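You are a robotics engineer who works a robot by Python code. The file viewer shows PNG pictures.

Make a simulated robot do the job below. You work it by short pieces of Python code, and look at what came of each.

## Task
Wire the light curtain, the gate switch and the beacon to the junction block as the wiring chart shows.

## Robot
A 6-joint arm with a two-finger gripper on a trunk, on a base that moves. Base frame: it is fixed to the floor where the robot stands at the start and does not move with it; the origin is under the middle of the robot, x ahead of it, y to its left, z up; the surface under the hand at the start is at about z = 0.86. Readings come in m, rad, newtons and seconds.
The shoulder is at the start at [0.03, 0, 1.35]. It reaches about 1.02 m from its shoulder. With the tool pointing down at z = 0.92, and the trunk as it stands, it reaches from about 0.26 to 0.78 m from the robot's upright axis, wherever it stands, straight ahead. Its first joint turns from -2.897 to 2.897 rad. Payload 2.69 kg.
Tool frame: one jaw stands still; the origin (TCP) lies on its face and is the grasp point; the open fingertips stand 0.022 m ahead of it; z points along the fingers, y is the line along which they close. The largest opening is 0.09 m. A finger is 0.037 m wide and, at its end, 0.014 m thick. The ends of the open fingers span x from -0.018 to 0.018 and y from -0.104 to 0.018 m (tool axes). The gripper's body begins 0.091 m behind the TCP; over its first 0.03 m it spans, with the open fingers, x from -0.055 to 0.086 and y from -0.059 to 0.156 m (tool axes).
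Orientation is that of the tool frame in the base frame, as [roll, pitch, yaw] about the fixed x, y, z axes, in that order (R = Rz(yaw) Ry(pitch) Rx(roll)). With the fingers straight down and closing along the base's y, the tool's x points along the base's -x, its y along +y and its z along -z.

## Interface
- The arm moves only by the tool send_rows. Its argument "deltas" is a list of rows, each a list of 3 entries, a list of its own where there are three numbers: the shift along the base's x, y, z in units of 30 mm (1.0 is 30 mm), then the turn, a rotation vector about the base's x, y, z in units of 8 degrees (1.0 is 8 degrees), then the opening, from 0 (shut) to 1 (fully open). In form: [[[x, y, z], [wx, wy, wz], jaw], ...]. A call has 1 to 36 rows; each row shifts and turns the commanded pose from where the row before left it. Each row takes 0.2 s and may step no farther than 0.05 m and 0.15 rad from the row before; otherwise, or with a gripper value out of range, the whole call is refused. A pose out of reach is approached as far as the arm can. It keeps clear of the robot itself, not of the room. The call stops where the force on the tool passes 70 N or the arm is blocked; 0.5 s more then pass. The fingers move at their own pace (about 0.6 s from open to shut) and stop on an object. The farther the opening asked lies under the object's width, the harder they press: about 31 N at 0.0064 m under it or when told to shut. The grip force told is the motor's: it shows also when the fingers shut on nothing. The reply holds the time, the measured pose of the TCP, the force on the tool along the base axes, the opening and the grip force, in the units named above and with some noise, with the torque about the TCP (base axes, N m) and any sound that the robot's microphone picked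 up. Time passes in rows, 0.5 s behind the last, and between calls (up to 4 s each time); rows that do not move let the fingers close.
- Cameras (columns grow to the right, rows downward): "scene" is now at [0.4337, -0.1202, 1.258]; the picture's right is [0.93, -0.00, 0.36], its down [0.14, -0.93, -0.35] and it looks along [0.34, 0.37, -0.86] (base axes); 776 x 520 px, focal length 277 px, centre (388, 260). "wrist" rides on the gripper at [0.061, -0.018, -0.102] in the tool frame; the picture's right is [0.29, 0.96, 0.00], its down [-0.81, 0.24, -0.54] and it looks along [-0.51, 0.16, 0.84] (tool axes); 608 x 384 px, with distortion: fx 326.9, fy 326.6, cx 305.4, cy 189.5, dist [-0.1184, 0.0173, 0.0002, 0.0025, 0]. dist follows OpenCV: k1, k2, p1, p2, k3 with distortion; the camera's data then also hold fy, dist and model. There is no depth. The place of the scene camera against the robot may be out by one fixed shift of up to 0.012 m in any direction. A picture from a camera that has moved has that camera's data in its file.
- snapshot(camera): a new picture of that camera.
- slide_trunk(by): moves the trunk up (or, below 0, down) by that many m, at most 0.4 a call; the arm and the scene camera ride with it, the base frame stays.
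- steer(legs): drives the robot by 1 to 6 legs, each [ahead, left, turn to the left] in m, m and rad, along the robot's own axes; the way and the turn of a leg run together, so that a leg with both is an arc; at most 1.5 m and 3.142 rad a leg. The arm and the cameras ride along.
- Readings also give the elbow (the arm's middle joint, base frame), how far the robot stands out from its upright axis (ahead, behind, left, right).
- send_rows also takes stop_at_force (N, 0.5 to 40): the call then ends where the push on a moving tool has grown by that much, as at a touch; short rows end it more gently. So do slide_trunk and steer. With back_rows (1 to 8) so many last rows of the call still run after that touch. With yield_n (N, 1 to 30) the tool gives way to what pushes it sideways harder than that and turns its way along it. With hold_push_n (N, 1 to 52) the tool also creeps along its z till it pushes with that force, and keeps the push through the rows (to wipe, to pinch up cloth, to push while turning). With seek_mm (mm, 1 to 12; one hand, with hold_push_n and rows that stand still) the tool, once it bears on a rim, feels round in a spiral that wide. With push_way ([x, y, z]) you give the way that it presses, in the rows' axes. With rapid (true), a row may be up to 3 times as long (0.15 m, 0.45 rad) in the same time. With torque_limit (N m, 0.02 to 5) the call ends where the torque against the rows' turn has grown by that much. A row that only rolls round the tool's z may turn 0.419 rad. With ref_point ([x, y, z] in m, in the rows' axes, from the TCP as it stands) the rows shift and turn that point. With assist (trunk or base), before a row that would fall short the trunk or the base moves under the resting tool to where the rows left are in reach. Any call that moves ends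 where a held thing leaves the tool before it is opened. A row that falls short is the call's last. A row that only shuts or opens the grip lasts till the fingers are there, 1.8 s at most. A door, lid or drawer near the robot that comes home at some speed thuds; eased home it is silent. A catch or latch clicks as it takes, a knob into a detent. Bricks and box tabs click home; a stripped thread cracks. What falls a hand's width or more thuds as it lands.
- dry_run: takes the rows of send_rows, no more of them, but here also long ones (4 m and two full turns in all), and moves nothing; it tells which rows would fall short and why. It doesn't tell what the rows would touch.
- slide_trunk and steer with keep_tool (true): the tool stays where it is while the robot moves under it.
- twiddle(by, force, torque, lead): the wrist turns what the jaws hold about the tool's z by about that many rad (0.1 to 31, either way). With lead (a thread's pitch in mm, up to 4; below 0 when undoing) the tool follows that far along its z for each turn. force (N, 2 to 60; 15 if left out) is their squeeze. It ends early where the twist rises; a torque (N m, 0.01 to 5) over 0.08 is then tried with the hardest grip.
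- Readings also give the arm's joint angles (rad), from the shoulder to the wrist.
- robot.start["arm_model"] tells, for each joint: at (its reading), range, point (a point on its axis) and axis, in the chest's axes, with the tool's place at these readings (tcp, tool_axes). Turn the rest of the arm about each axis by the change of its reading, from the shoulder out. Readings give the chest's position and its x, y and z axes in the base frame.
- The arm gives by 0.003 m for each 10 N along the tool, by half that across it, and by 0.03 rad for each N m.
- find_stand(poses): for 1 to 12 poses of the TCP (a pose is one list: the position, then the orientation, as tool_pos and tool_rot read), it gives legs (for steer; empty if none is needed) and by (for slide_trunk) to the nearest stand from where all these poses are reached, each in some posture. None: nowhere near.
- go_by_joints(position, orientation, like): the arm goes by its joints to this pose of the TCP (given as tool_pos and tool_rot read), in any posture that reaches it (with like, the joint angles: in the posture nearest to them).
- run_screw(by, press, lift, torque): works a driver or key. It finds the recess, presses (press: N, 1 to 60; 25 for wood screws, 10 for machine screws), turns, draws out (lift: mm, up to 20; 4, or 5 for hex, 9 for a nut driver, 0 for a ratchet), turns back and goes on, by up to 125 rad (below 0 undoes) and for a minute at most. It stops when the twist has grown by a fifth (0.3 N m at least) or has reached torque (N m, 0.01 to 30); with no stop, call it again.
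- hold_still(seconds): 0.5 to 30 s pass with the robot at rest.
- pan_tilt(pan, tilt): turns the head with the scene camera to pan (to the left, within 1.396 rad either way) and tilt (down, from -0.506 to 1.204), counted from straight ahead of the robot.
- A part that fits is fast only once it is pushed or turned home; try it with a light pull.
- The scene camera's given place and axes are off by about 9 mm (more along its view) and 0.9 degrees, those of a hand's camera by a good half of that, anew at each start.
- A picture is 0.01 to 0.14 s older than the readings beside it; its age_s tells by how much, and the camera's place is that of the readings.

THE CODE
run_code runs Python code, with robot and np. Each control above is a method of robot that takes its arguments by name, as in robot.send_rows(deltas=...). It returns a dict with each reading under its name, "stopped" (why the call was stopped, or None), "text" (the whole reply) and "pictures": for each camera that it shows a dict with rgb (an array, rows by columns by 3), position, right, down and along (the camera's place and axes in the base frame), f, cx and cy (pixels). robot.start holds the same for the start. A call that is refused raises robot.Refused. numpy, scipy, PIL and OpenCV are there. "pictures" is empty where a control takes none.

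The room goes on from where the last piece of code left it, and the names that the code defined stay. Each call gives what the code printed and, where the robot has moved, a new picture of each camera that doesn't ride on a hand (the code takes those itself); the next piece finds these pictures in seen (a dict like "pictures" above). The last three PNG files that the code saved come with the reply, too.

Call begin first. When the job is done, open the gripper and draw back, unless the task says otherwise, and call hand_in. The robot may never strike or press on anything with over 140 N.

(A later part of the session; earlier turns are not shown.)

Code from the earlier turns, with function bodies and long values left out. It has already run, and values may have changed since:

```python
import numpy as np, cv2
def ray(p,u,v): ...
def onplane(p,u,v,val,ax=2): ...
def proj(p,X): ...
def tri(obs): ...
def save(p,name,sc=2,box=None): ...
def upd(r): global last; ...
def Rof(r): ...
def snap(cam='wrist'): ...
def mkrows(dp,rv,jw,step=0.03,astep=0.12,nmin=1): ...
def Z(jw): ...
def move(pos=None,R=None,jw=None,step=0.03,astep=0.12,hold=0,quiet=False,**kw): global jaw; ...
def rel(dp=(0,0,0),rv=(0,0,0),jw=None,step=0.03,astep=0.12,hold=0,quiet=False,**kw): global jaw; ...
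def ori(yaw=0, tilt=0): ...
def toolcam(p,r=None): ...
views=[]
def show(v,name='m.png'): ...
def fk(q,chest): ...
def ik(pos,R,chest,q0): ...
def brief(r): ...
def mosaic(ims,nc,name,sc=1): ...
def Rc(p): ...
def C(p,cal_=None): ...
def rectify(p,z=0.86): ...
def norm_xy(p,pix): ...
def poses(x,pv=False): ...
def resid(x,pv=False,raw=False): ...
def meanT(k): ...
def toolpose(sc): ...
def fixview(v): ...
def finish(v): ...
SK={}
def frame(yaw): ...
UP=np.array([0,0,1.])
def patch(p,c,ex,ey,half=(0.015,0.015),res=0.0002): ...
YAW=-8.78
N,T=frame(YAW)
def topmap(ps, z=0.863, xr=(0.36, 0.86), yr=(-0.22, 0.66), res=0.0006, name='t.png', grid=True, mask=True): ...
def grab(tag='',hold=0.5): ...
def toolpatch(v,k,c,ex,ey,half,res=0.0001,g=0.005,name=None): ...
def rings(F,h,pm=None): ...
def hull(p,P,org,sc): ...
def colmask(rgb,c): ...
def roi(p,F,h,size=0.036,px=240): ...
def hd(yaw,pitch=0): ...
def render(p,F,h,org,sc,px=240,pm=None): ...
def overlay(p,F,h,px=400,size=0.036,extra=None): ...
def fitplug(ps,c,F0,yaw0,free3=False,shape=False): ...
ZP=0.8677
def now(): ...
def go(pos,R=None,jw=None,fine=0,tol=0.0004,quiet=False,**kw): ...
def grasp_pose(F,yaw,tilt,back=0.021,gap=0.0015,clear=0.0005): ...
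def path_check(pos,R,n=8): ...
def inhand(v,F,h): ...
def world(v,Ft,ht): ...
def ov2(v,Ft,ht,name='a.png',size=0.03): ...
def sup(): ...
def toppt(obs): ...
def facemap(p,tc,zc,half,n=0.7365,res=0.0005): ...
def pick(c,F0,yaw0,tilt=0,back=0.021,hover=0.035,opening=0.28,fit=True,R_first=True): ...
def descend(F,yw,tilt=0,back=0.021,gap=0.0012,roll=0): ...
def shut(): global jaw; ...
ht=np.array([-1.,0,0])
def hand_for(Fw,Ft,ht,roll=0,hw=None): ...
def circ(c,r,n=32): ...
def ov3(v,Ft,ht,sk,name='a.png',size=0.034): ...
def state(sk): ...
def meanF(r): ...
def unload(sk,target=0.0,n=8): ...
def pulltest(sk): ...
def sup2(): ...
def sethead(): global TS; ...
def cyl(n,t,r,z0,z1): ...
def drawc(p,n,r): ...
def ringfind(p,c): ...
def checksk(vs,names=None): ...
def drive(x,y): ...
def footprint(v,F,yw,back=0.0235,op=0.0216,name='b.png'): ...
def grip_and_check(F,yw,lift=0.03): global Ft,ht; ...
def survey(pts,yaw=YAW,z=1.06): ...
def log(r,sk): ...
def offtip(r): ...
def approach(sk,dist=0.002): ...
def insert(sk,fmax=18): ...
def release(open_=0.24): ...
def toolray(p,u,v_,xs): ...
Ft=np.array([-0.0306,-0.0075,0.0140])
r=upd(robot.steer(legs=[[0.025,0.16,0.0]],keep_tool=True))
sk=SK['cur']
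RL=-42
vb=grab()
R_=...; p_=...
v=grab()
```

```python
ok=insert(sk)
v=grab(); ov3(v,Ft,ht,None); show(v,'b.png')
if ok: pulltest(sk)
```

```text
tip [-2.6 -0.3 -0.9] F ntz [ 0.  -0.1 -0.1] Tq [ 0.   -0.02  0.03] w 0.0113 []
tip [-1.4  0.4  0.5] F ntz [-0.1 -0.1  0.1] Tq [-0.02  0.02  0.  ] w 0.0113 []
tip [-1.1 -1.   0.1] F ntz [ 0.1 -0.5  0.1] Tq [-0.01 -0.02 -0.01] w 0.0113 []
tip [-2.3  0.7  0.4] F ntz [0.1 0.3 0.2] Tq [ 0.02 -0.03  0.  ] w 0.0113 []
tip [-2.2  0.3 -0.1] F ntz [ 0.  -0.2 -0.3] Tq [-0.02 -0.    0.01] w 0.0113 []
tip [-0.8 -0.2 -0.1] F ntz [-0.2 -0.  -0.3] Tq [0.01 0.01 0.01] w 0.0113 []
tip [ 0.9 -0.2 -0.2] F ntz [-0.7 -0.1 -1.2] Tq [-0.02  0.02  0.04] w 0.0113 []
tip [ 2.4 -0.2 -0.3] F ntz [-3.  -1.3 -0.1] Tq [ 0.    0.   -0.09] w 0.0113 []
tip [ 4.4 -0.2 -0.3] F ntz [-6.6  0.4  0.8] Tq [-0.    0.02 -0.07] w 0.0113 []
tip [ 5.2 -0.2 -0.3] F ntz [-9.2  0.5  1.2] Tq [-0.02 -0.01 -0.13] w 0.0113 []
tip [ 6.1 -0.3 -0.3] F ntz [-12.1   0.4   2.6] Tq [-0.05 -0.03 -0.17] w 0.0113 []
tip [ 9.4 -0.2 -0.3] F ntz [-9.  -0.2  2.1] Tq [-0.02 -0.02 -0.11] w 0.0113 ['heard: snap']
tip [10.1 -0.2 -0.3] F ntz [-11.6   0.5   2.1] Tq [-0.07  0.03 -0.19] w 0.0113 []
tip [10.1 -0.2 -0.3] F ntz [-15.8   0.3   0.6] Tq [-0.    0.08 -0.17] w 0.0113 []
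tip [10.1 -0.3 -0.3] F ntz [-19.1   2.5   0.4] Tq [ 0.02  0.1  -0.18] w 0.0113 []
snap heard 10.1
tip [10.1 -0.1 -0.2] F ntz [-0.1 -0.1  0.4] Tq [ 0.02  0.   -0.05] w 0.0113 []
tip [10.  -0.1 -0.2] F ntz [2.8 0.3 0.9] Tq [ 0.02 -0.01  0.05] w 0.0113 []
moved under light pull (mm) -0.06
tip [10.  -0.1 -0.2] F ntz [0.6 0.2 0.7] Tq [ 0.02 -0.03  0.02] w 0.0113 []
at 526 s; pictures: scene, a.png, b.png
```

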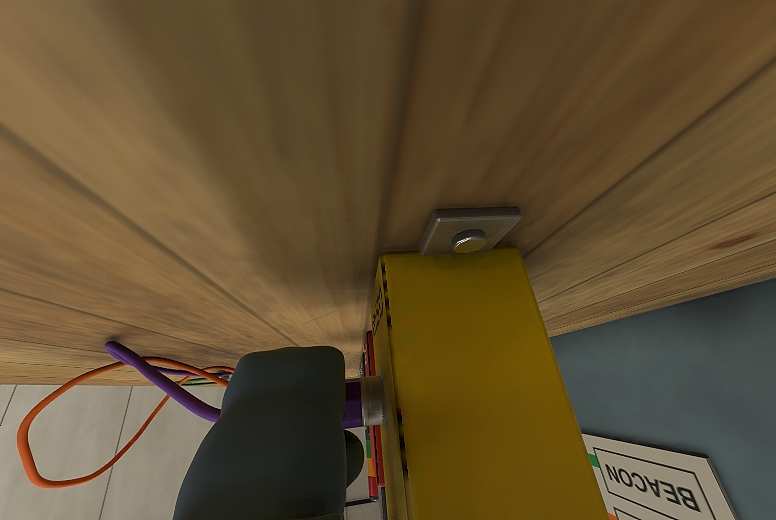

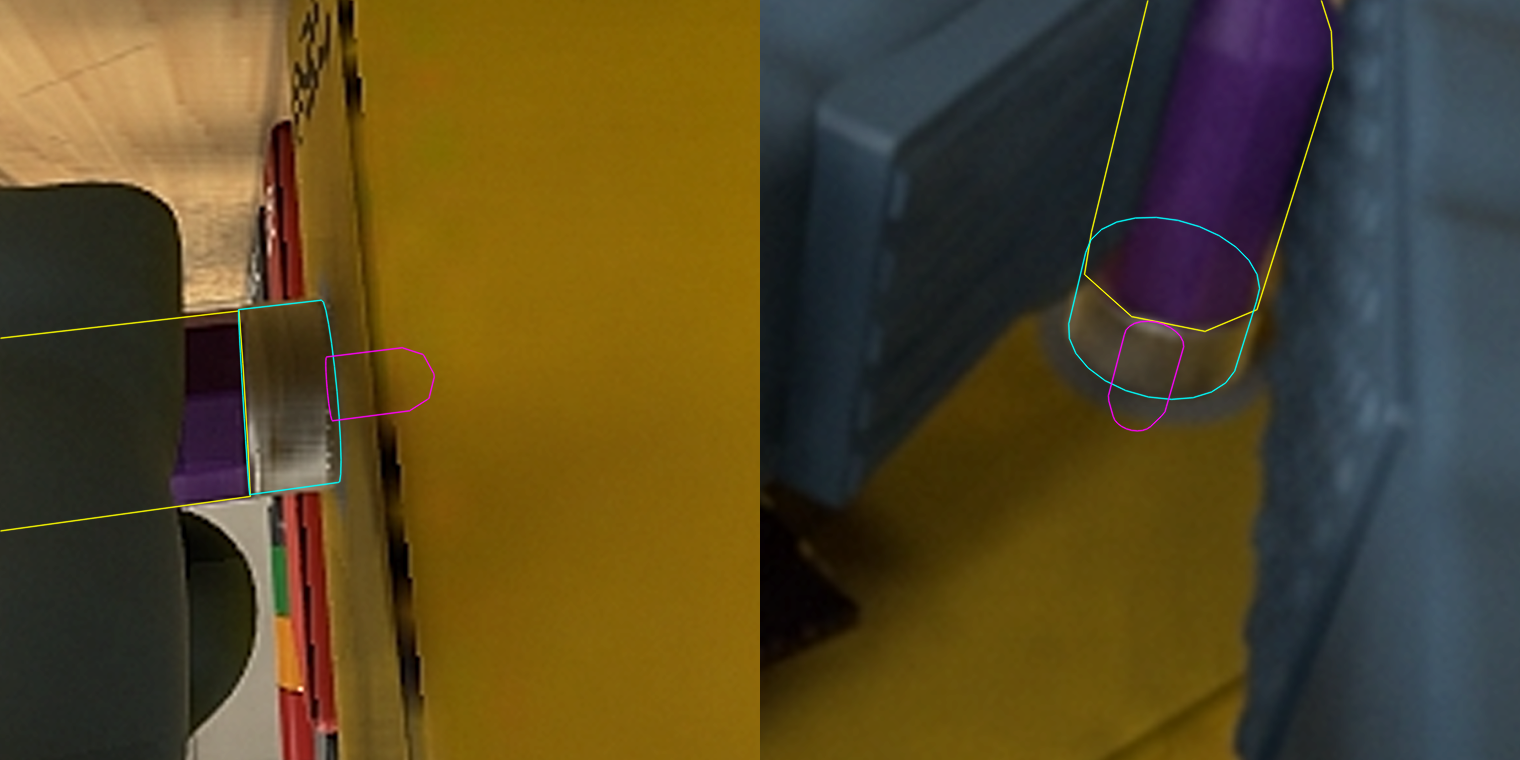

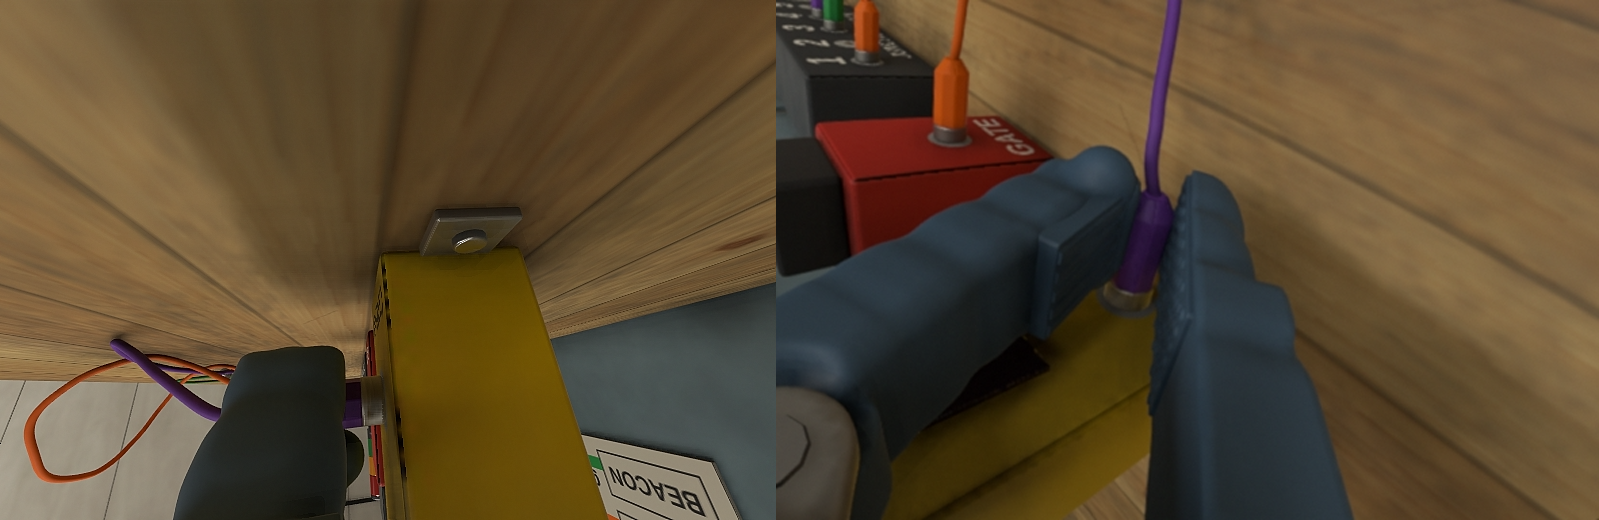

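```python
release(open_=0.24)
go([0.70,0.62,1.08],ori(YAW,0),step=0.02,astep=0.08,stop_at_force=6)
v1=grab(); show(v1,'a.png')
go([0.64,0.60,1.10],ori(YAW,0),quiet=True)
drive(0.075,0.24)
vs=survey([(0.62,0.40),(0.60,0.20),(0.58,0.02)],z=1.10)
topmap([v_['S'] for v_ in vs+[v1]],xr=(0.38,0.88),yr=(-0.20,0.68),res=0.0006,name='b.png'); show(vs[1],'c.png')
```

```text
t 532.4 pos [0.7498 0.6627 0.9516] rot [-2.408 -0.001  2.988] F [-0.4, 0.4, 0.1] T [0.02, -0.01, -0.01] w 0.0214 ff 0.1 q [-0.32, 0.9, 0.0, 1.44, -0.67, 1.27, 0.84] stopped None
t 538.9 pos [0.6986 0.6178 1.0805] rot [3.139 0.    2.992] F [0.0, 0.4, 0.8] T [0.0, 0.03, 0.03] w 0.0214 ff 0.1 q [0.0, 0.42, 0.0, 1.74, 0.0, 0.98, 0.15] stopped None
   err mm [-0.2 -2.1  1. ] deg [0.15 0.07 0.26]
t 543.1 pos [0.5831 0.2178 1.0998] rot [ 3.139 -0.001  2.989] F [0.5, -0.2, -0.1] T [0.01, 0.01, -0.02] w 0.0214 ff 0.0 q [0.04, 0.27, 0.0, 1.92, 0.0, 0.96, 0.11] stopped None
[0.0734, 0.2354, -0.004]
at 551 s; pictures: scene, a.png, b.png, c.png
```

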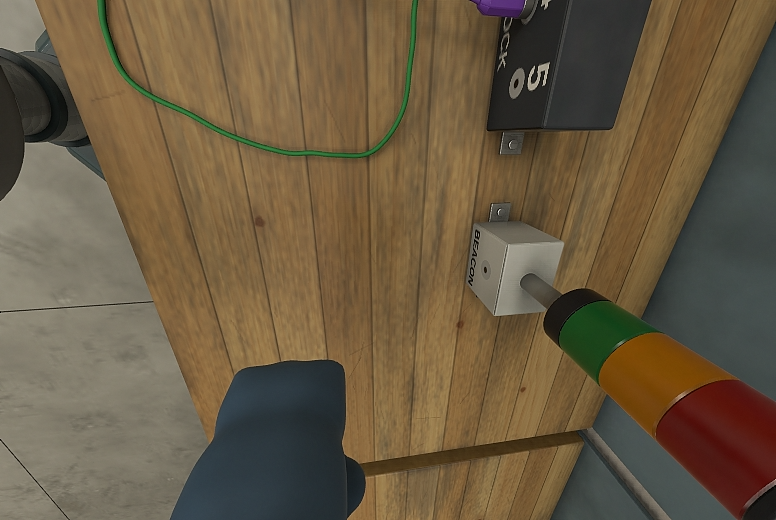

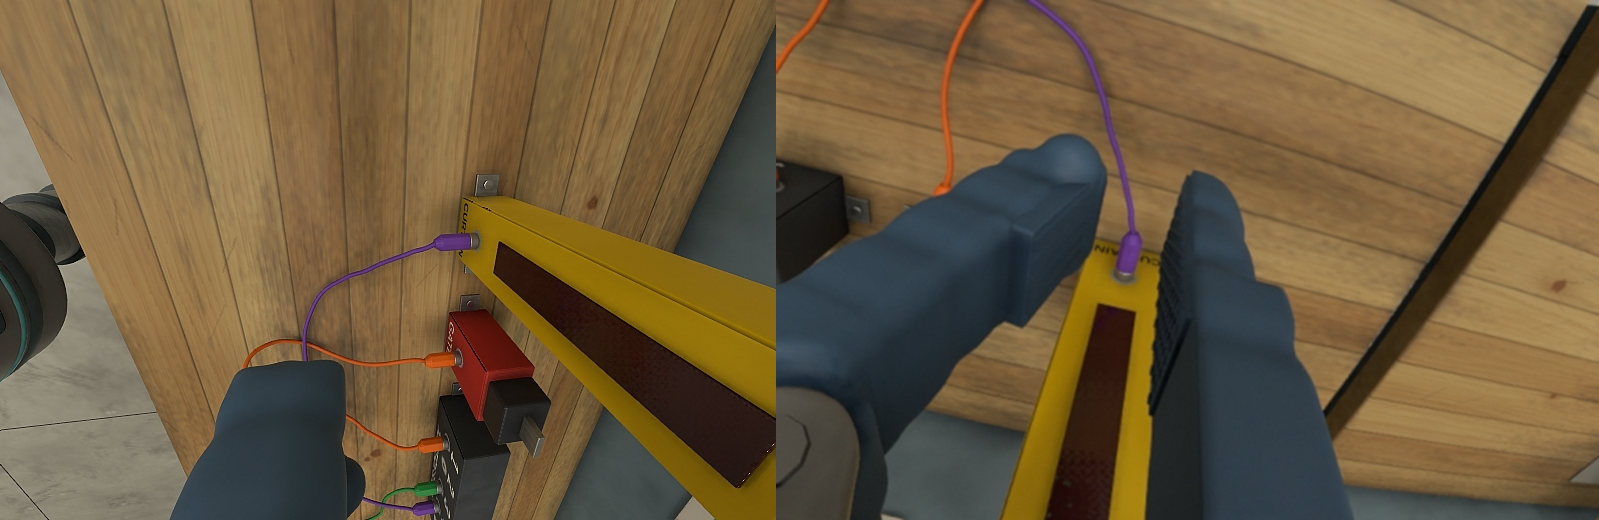

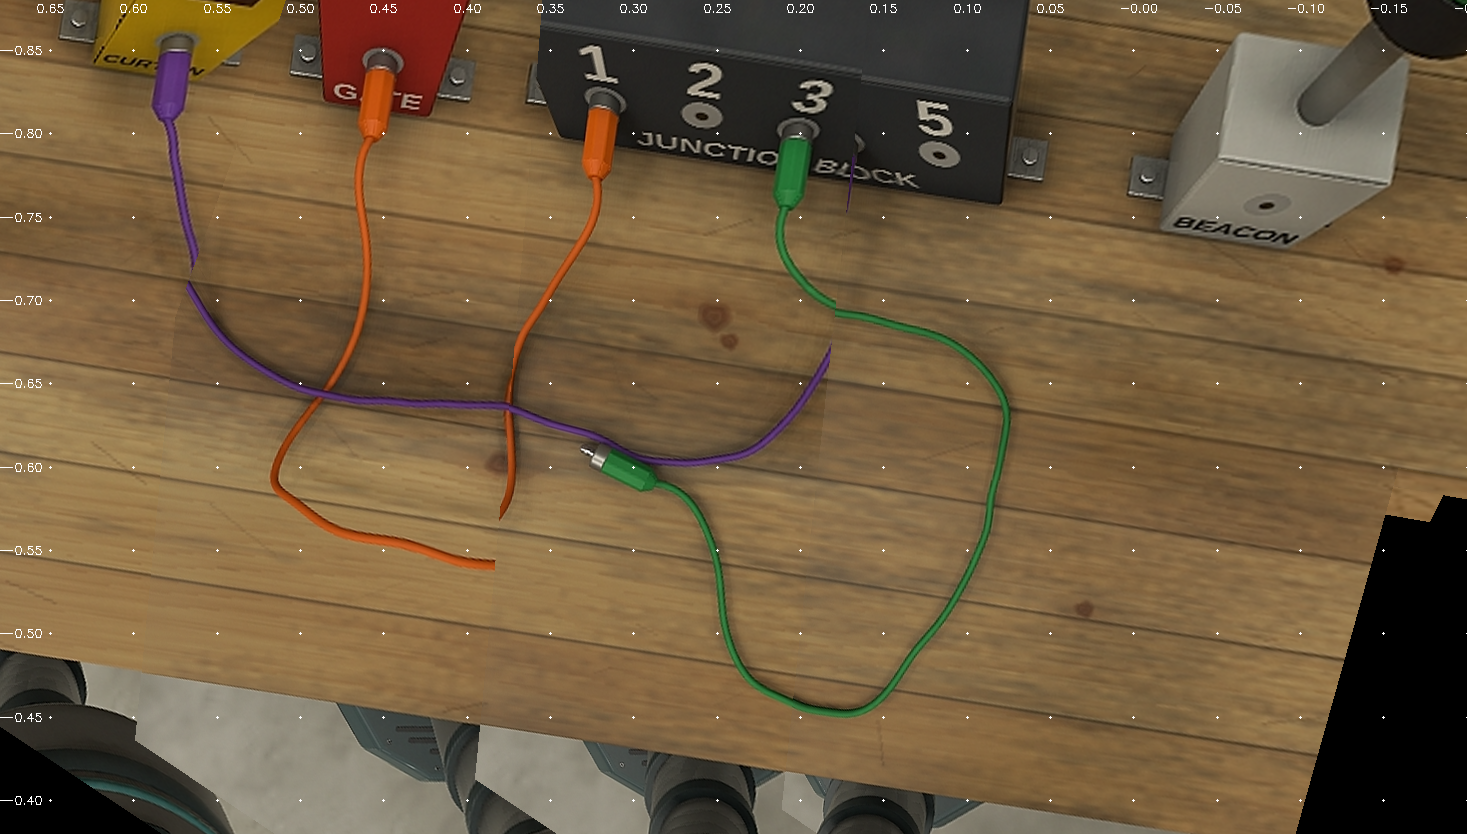

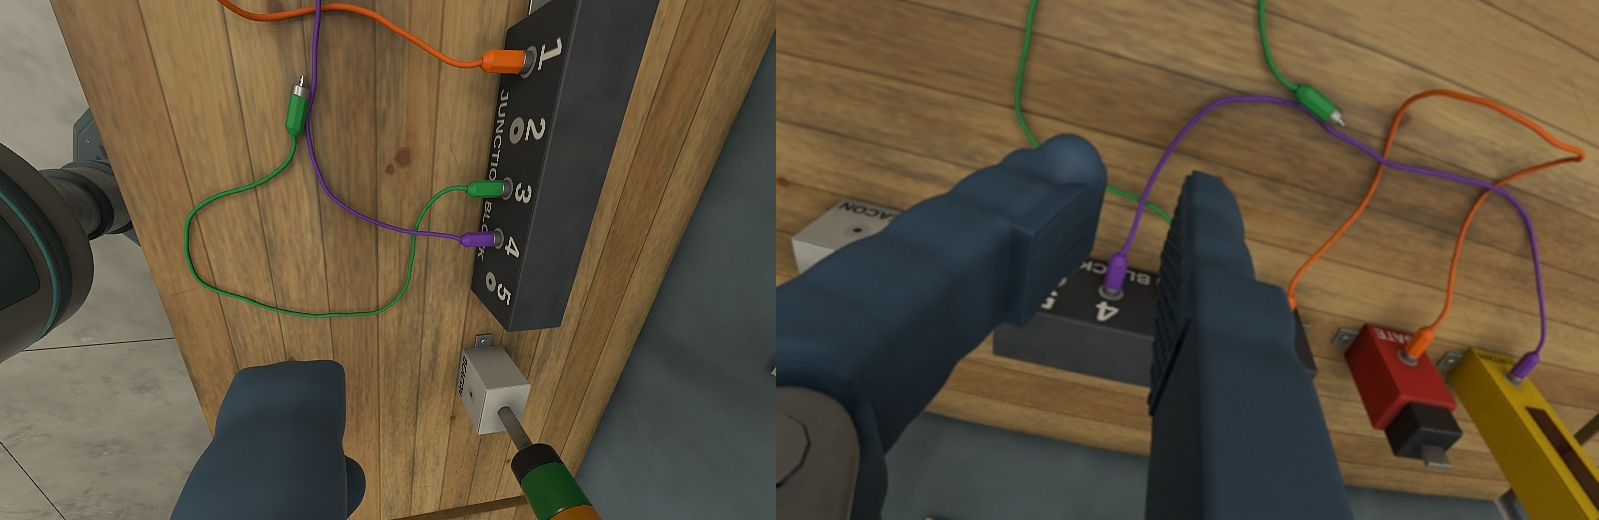

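```python
Rs=ori(90,0)
go([0.594,0.231,0.99],Rs,jw=0.28,quiet=True,astep=0.12)
go([0.594,0.231,0.92],Rs,fine=1,stop_at_force=4)
v=grab(); show(v,'a.png')
go([0.594,0.231,0.8832],Rs,fine=1,step=0.005,stop_at_force=3)
r=rel([0.035,0.0,0],step=0.005,stop_at_force=5)
r=rel([0.035,0.04,0],step=0.005,stop_at_force=5)
v=grab(); show(v,'b.png')
rel([-0.004,0,0],quiet=True); rel([0,0,0.05],step=0.01,quiet=True)
go([0.60,0.28,1.0],ori(64,0),quiet=True)
v=grab(); show(v,'c.png')
```

```text
t 558.1 pos [0.5931 0.2317 0.9179] rot [ 3.139 -0.005 -1.567] F [0.1, 0.2, -0.4] T [0.01, 0.02, 0.01] w 0.0253 ff 0.1 q [0.0, 0.59, 0.0, 2.01, -0.01, 0.55, -1.58] stopped None
   err mm [-0.2  0.6 -0.8] deg [-0.24  0.11  0.28]
t 561.2 pos [0.5949 0.2312 0.8827] rot [ 3.14   0.003 -1.576] F [0.8, 0.3, -0.5] T [0.02, -0.02, 0.02] w 0.0253 ff 0.4 q [0.01, 0.66, 0.0, 2.01, 0.01, 0.47, -1.59] stopped None
   err mm [ 0.2  0.1 -0.4] deg [ 0.26  0.11 -0.23]
t 563.2 pos [0.6294 0.2309 0.8822] rot [ 3.138  0.003 -1.576] F [-0.2, 0.3, -0.3] T [0.0, 0.02, 0.01] w 0.0253 ff 0.2 q [0.01, 0.71, 0.0, 1.89, 0.01, 0.54, -1.58] stopped None
t 566.0 pos [0.6662 0.2708 0.8836] rot [ 3.14   0.003 -1.576] F [-1.6, 0.0, -0.1] T [0.02, 0.02, -0.01] w 0.0253 ff 0.0 q [-0.06, 0.77, 0.0, 1.76, 0.0, 0.61, -1.51] stopped None
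at 570 s; pictures: scene, a.png, b.png, c.png
```

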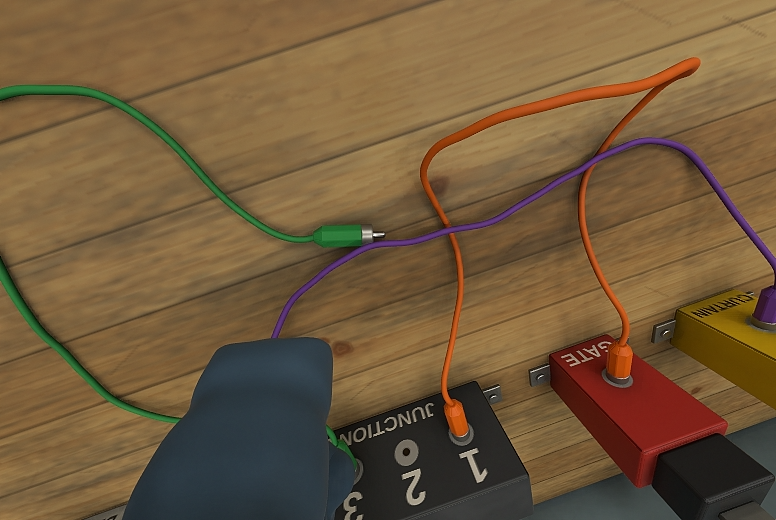

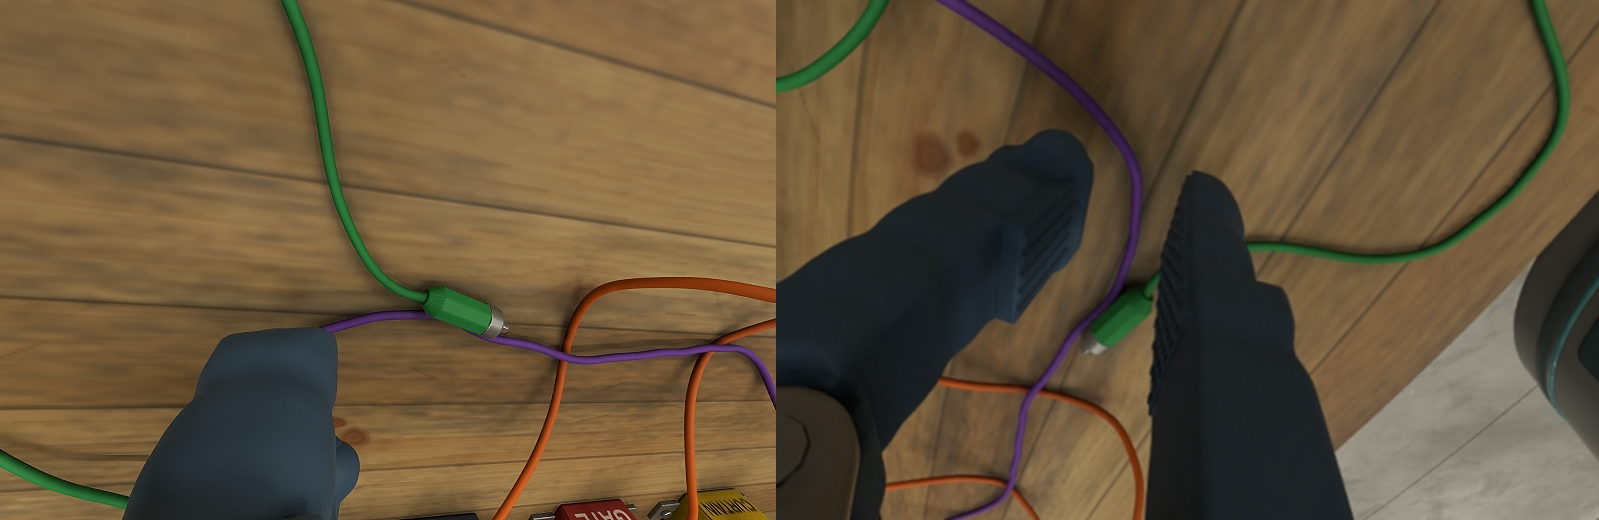

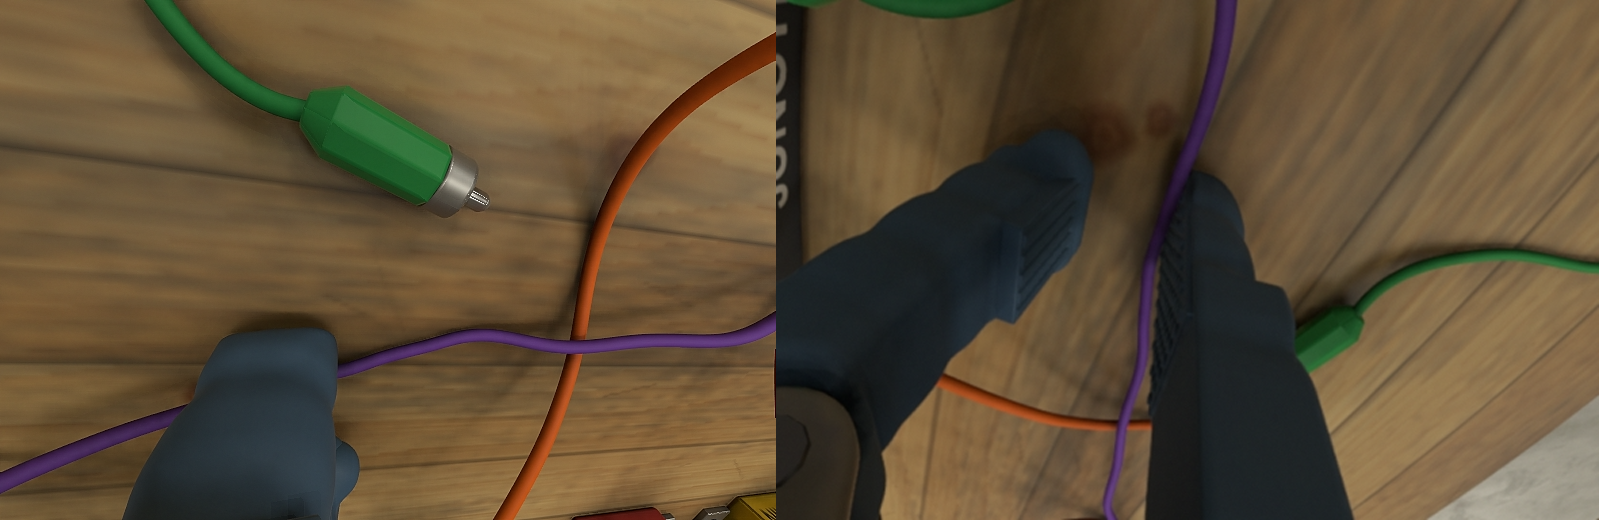

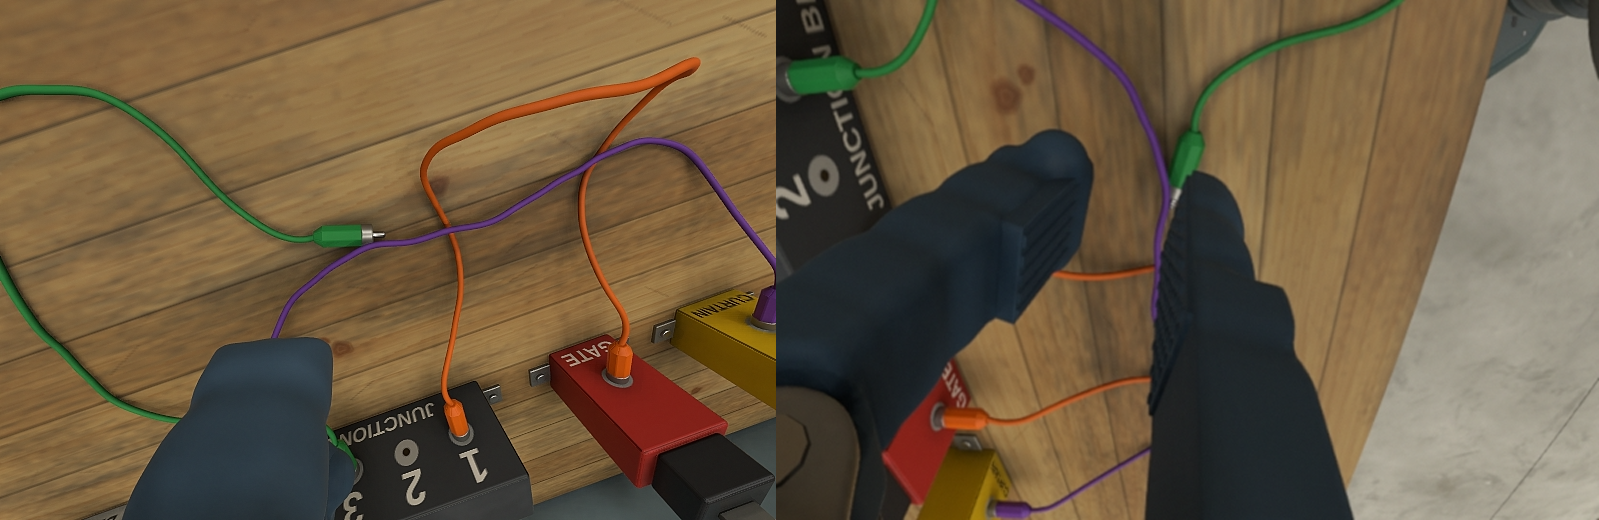

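```python
Fg,yg,_=fitplug([v['S'],views[-3]['S']],'g',[0.6076,0.322,ZP],64); print(Fg,yg)
h=hd(yg); l=np.cross(UP,h); c=Fg-0.02*h
Rp=ori(yg-180,0)
go([0.60,0.29,1.0],ori(-26,0),quiet=True,astep=0.14,jw=0.36)
st=c-l*0.0115; st[2]=0.93
go([st[0],st[1],0.99],Rp,quiet=True,astep=0.14)
go(st,Rp,fine=1,stop_at_force=4)
v=grab(); show(v,'a.png')
st[2]=0.8885
r=go(st,Rp,fine=1,step=0.005,stop_at_force=3)
v=grab(); show(v,'b.png')
```

```text
[0.6082 0.3225 0.8677] 64.0278164976864
t 579.5 pos [0.6093 0.2999 0.9291] rot [-3.138 -0.001  1.121] F [0.2, 0.0, -1.1] T [0.01, -0.01, 0.0] w 0.0324 ff 0.1 q [-0.13, 0.6, 0.0, 1.94, 0.0, 0.6, 2.14] stopped None
   err mm [ 0.   0.3 -0.2] deg [0.02 0.13 0.2 ]
t 583.9 pos [0.6079 0.2983 0.8872] rot [3.137 0.002 1.112] F [-0.4, -0.3, 0.3] T [0.0, -0.01, 0.03] w 0.0324 ff 0.1 q [-0.13, 0.67, 0.0, 1.95, -0.01, 0.51, 2.16] stopped None
   err mm [-1.1 -1.5  0.3] deg [-0.24 -0.21 -0.3 ]
at 584 s; pictures: scene, a.png, b.png
```

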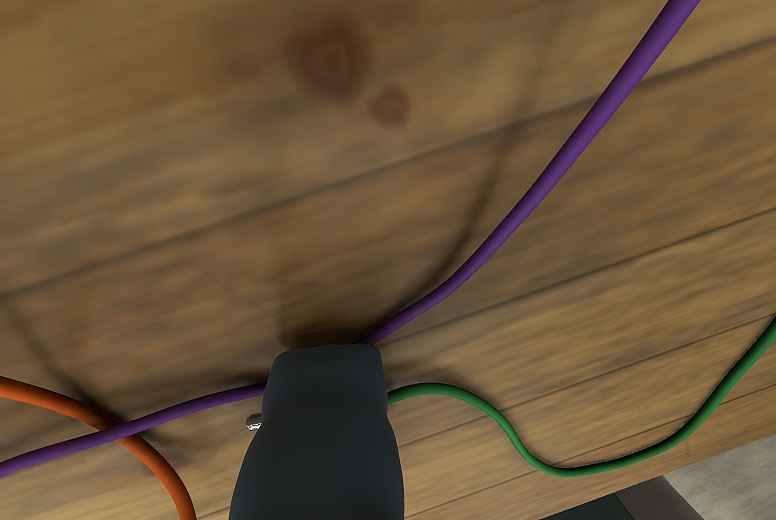

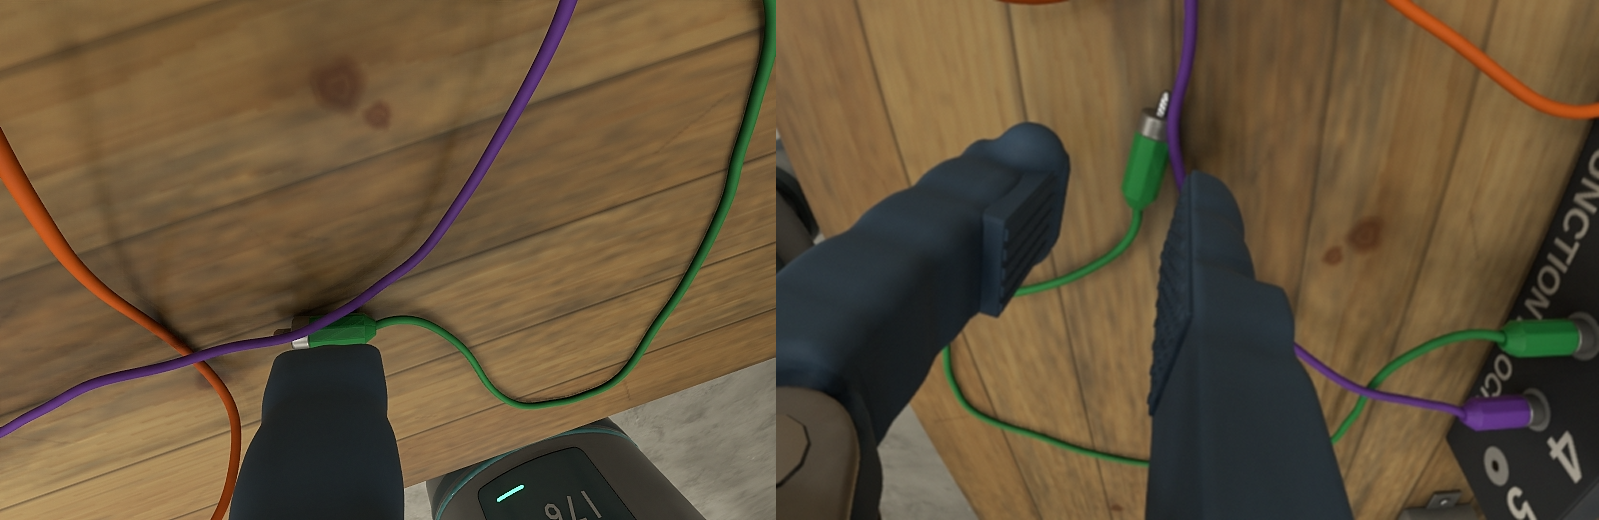

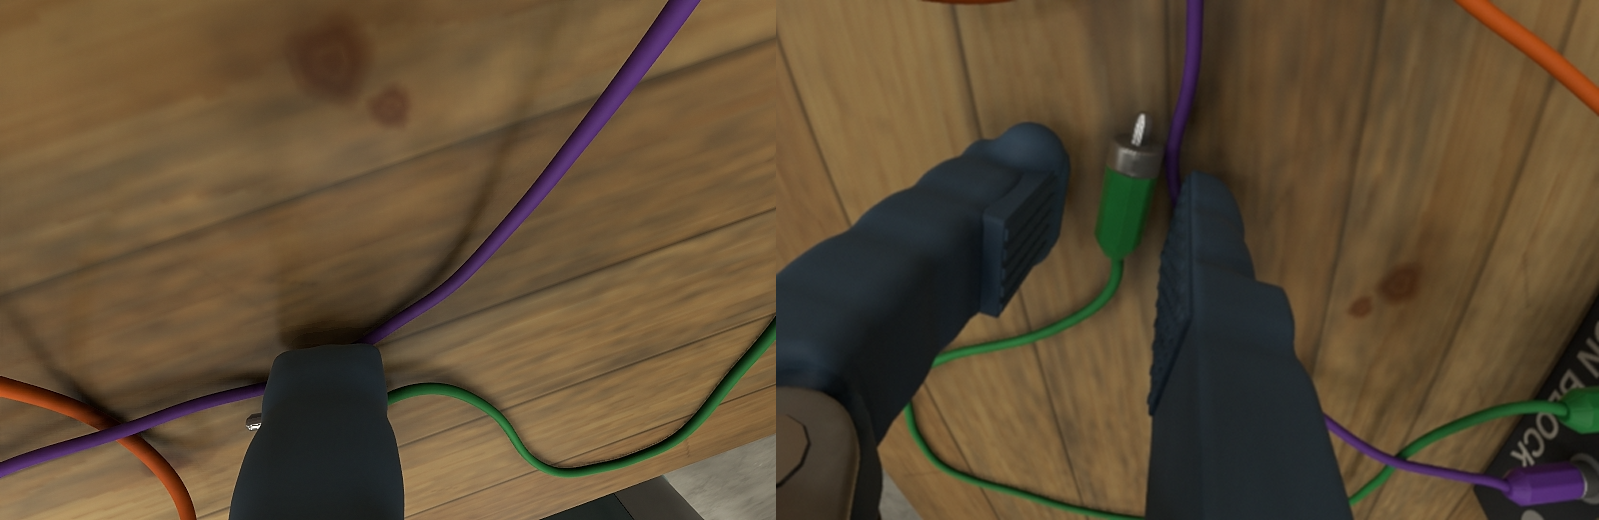

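```python
d=np.array([-0.058,0.008,0])
r=rel(d,step=0.005,stop_at_force=5)
v=grab(); show(v,'a.png')
rel(-l*0.004,quiet=True)
rel([0,0,0.06],step=0.01,stop_at_force=5)
go([0.57,0.30,1.02],ori(-26,0),quiet=True,astep=0.14)
go([0.54,0.28,1.0],ori(64,0),quiet=True,astep=0.14)
v=grab(); show(v,'b.png')
topmap([v['S']],xr=(0.45,0.70),yr=(0.18,0.48),res=0.0003,name='c.png',mask=False);
```

```text
t 587.3 pos [0.5512 0.3061 0.8878] rot [3.139 0.    1.12 ] F [0.9, -0.8, -0.3] T [-0.01, -0.01, -0.01] w 0.0324 ff 0.0 q [-0.16, 0.6, 0.0, 2.13, -0.01, 0.41, 2.18] stopped None
t 591.1 pos [0.5536 0.3041 0.9491] rot [3.139 0.    1.12 ] F [0.6, 0.2, 0.0] T [-0.01, 0.01, -0.03] w 0.0324 ff 0.1 q [-0.16, 0.47, 0.0, 2.12, -0.01, 0.55, 2.18] stopped None
at 597 s; pictures: scene, a.png, b.png, c.png
```

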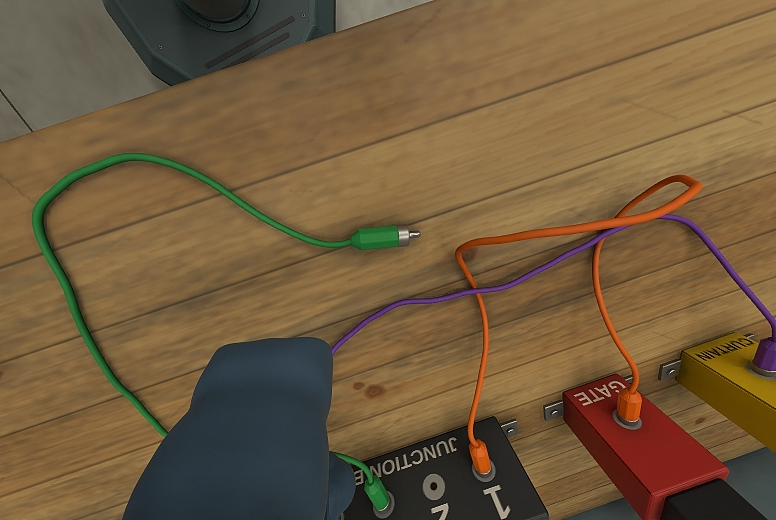

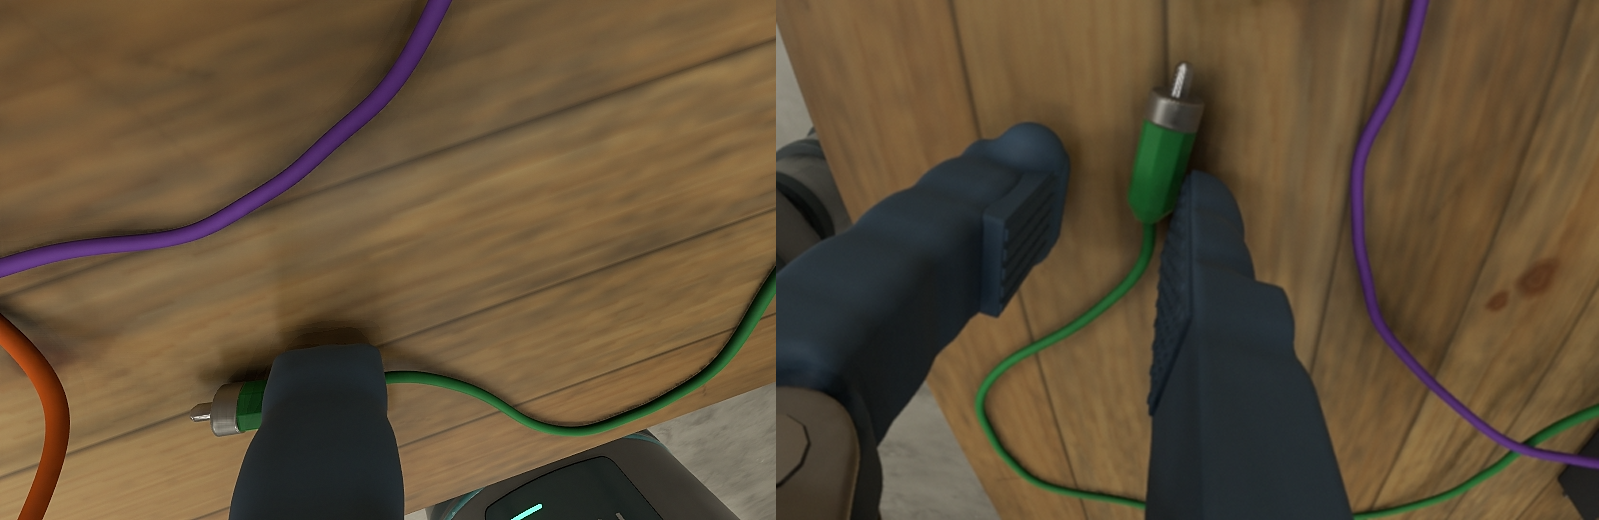

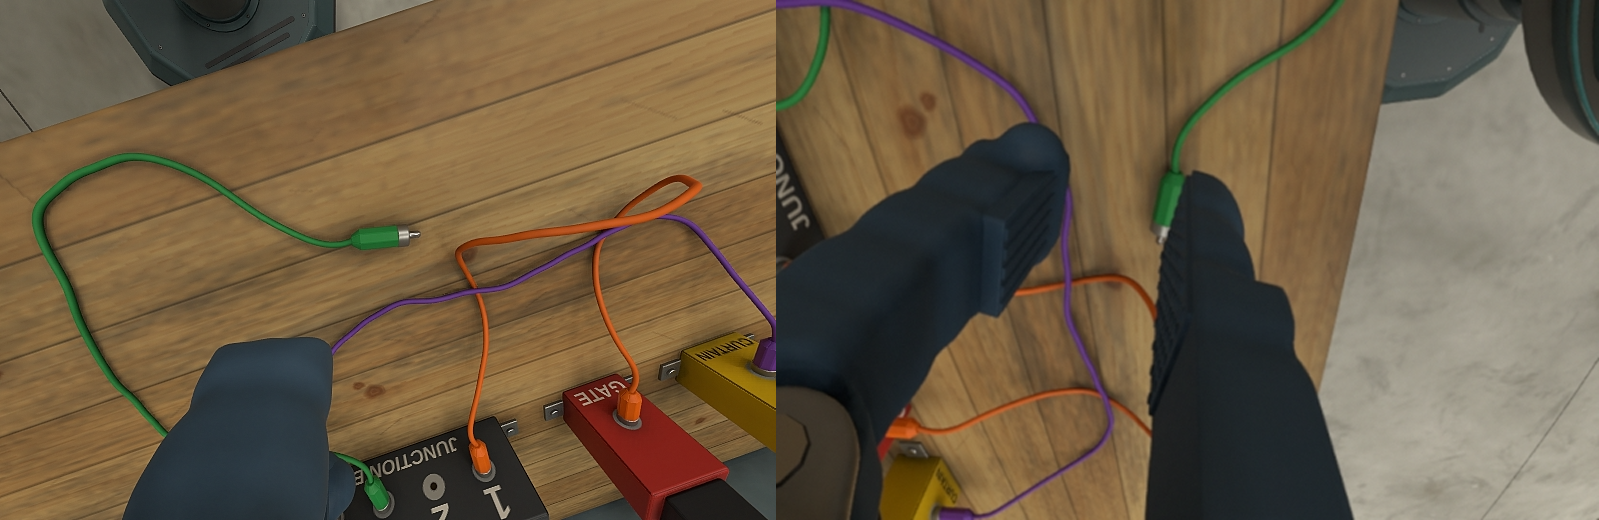

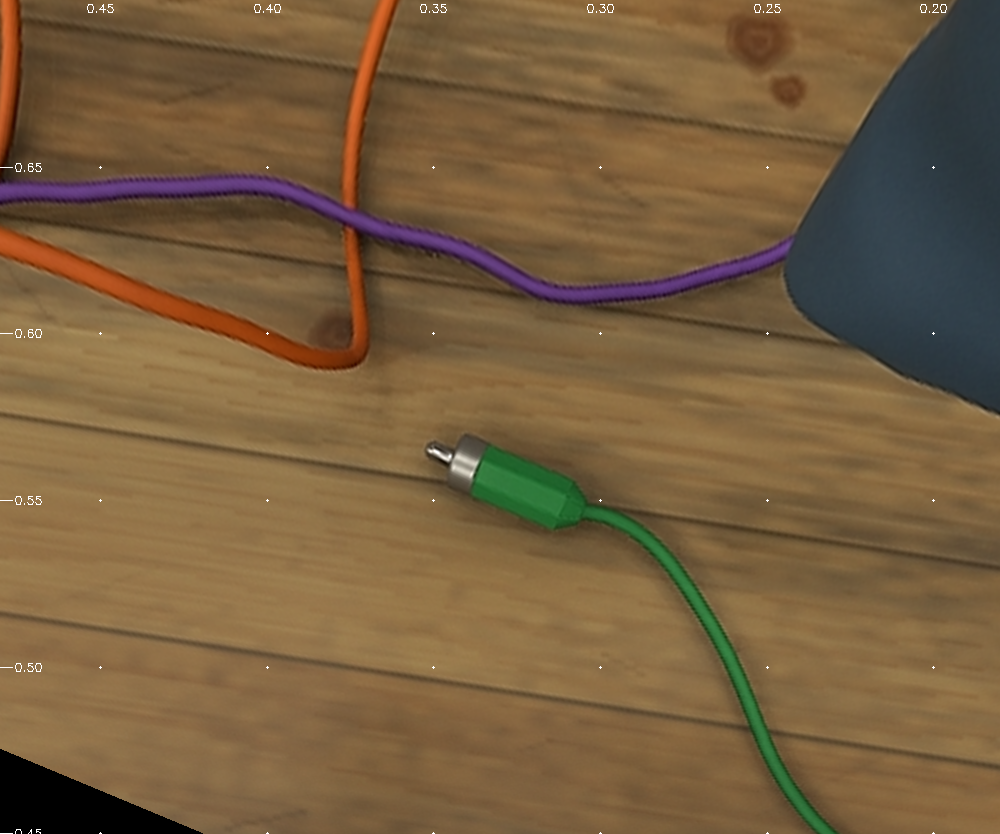

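```python
Fg,yg=pick('g',(0.559,0.341),65,back=0.0295,opening=0.25)
v=views[-1]; show(v,'c.png')
gp,gR=descend(Fg,yg,back=0.0295)
P,Q=now()
if P[2]-gp[2]<0.001: v=grip_and_check(Fg,yg)
else: v=grab(); show(v,'b.png')
```

```text
fit [0.5601 0.3428 0.8677] 67.36820193706883
t 603.7 pos [0.5421 0.3188 0.8871] rot [ 3.14  -0.002 -1.965] F [0.0, 1.0, -0.2] T [0.03, -0.02, 0.03] w 0.0224 ff 0.2 q [-0.19, 0.6, 0.0, 2.15, -0.0, 0.4, -0.99] stopped None
   err mm [0.7 0.2 0.2] deg [-0.01  0.2   0.13]
touch [ 1.2216 -0.3558 -0.1667]
t 607.5 pos [0.5417 0.3177 0.8816] rot [-3.137 -0.002 -1.965] F [-1.3, 1.3, 1.4] T [0.0, -0.01, -0.01] w 0.012 ff 30.9 q [-0.19, 0.6, 0.0, 2.15, -0.01, 0.38, -0.98] stopped None
   > mean force: [0.05, 0.21, 0.88]
t 609.6 pos [0.5417 0.318  0.9128] rot [-3.137 -0.002 -1.964] F [-0.3, 0.1, 0.2] T [0.0, -0.01, -0.01] w 0.012 ff 30.9 q [-0.19, 0.54, 0.0, 2.15, -0.01, 0.45, -0.98] stopped None
raw [-0.03   -0.0078  0.0146] [-1.     -0.0021 -0.0019]
at 610 s; pictures: scene, c.png, b.png, a.png
```

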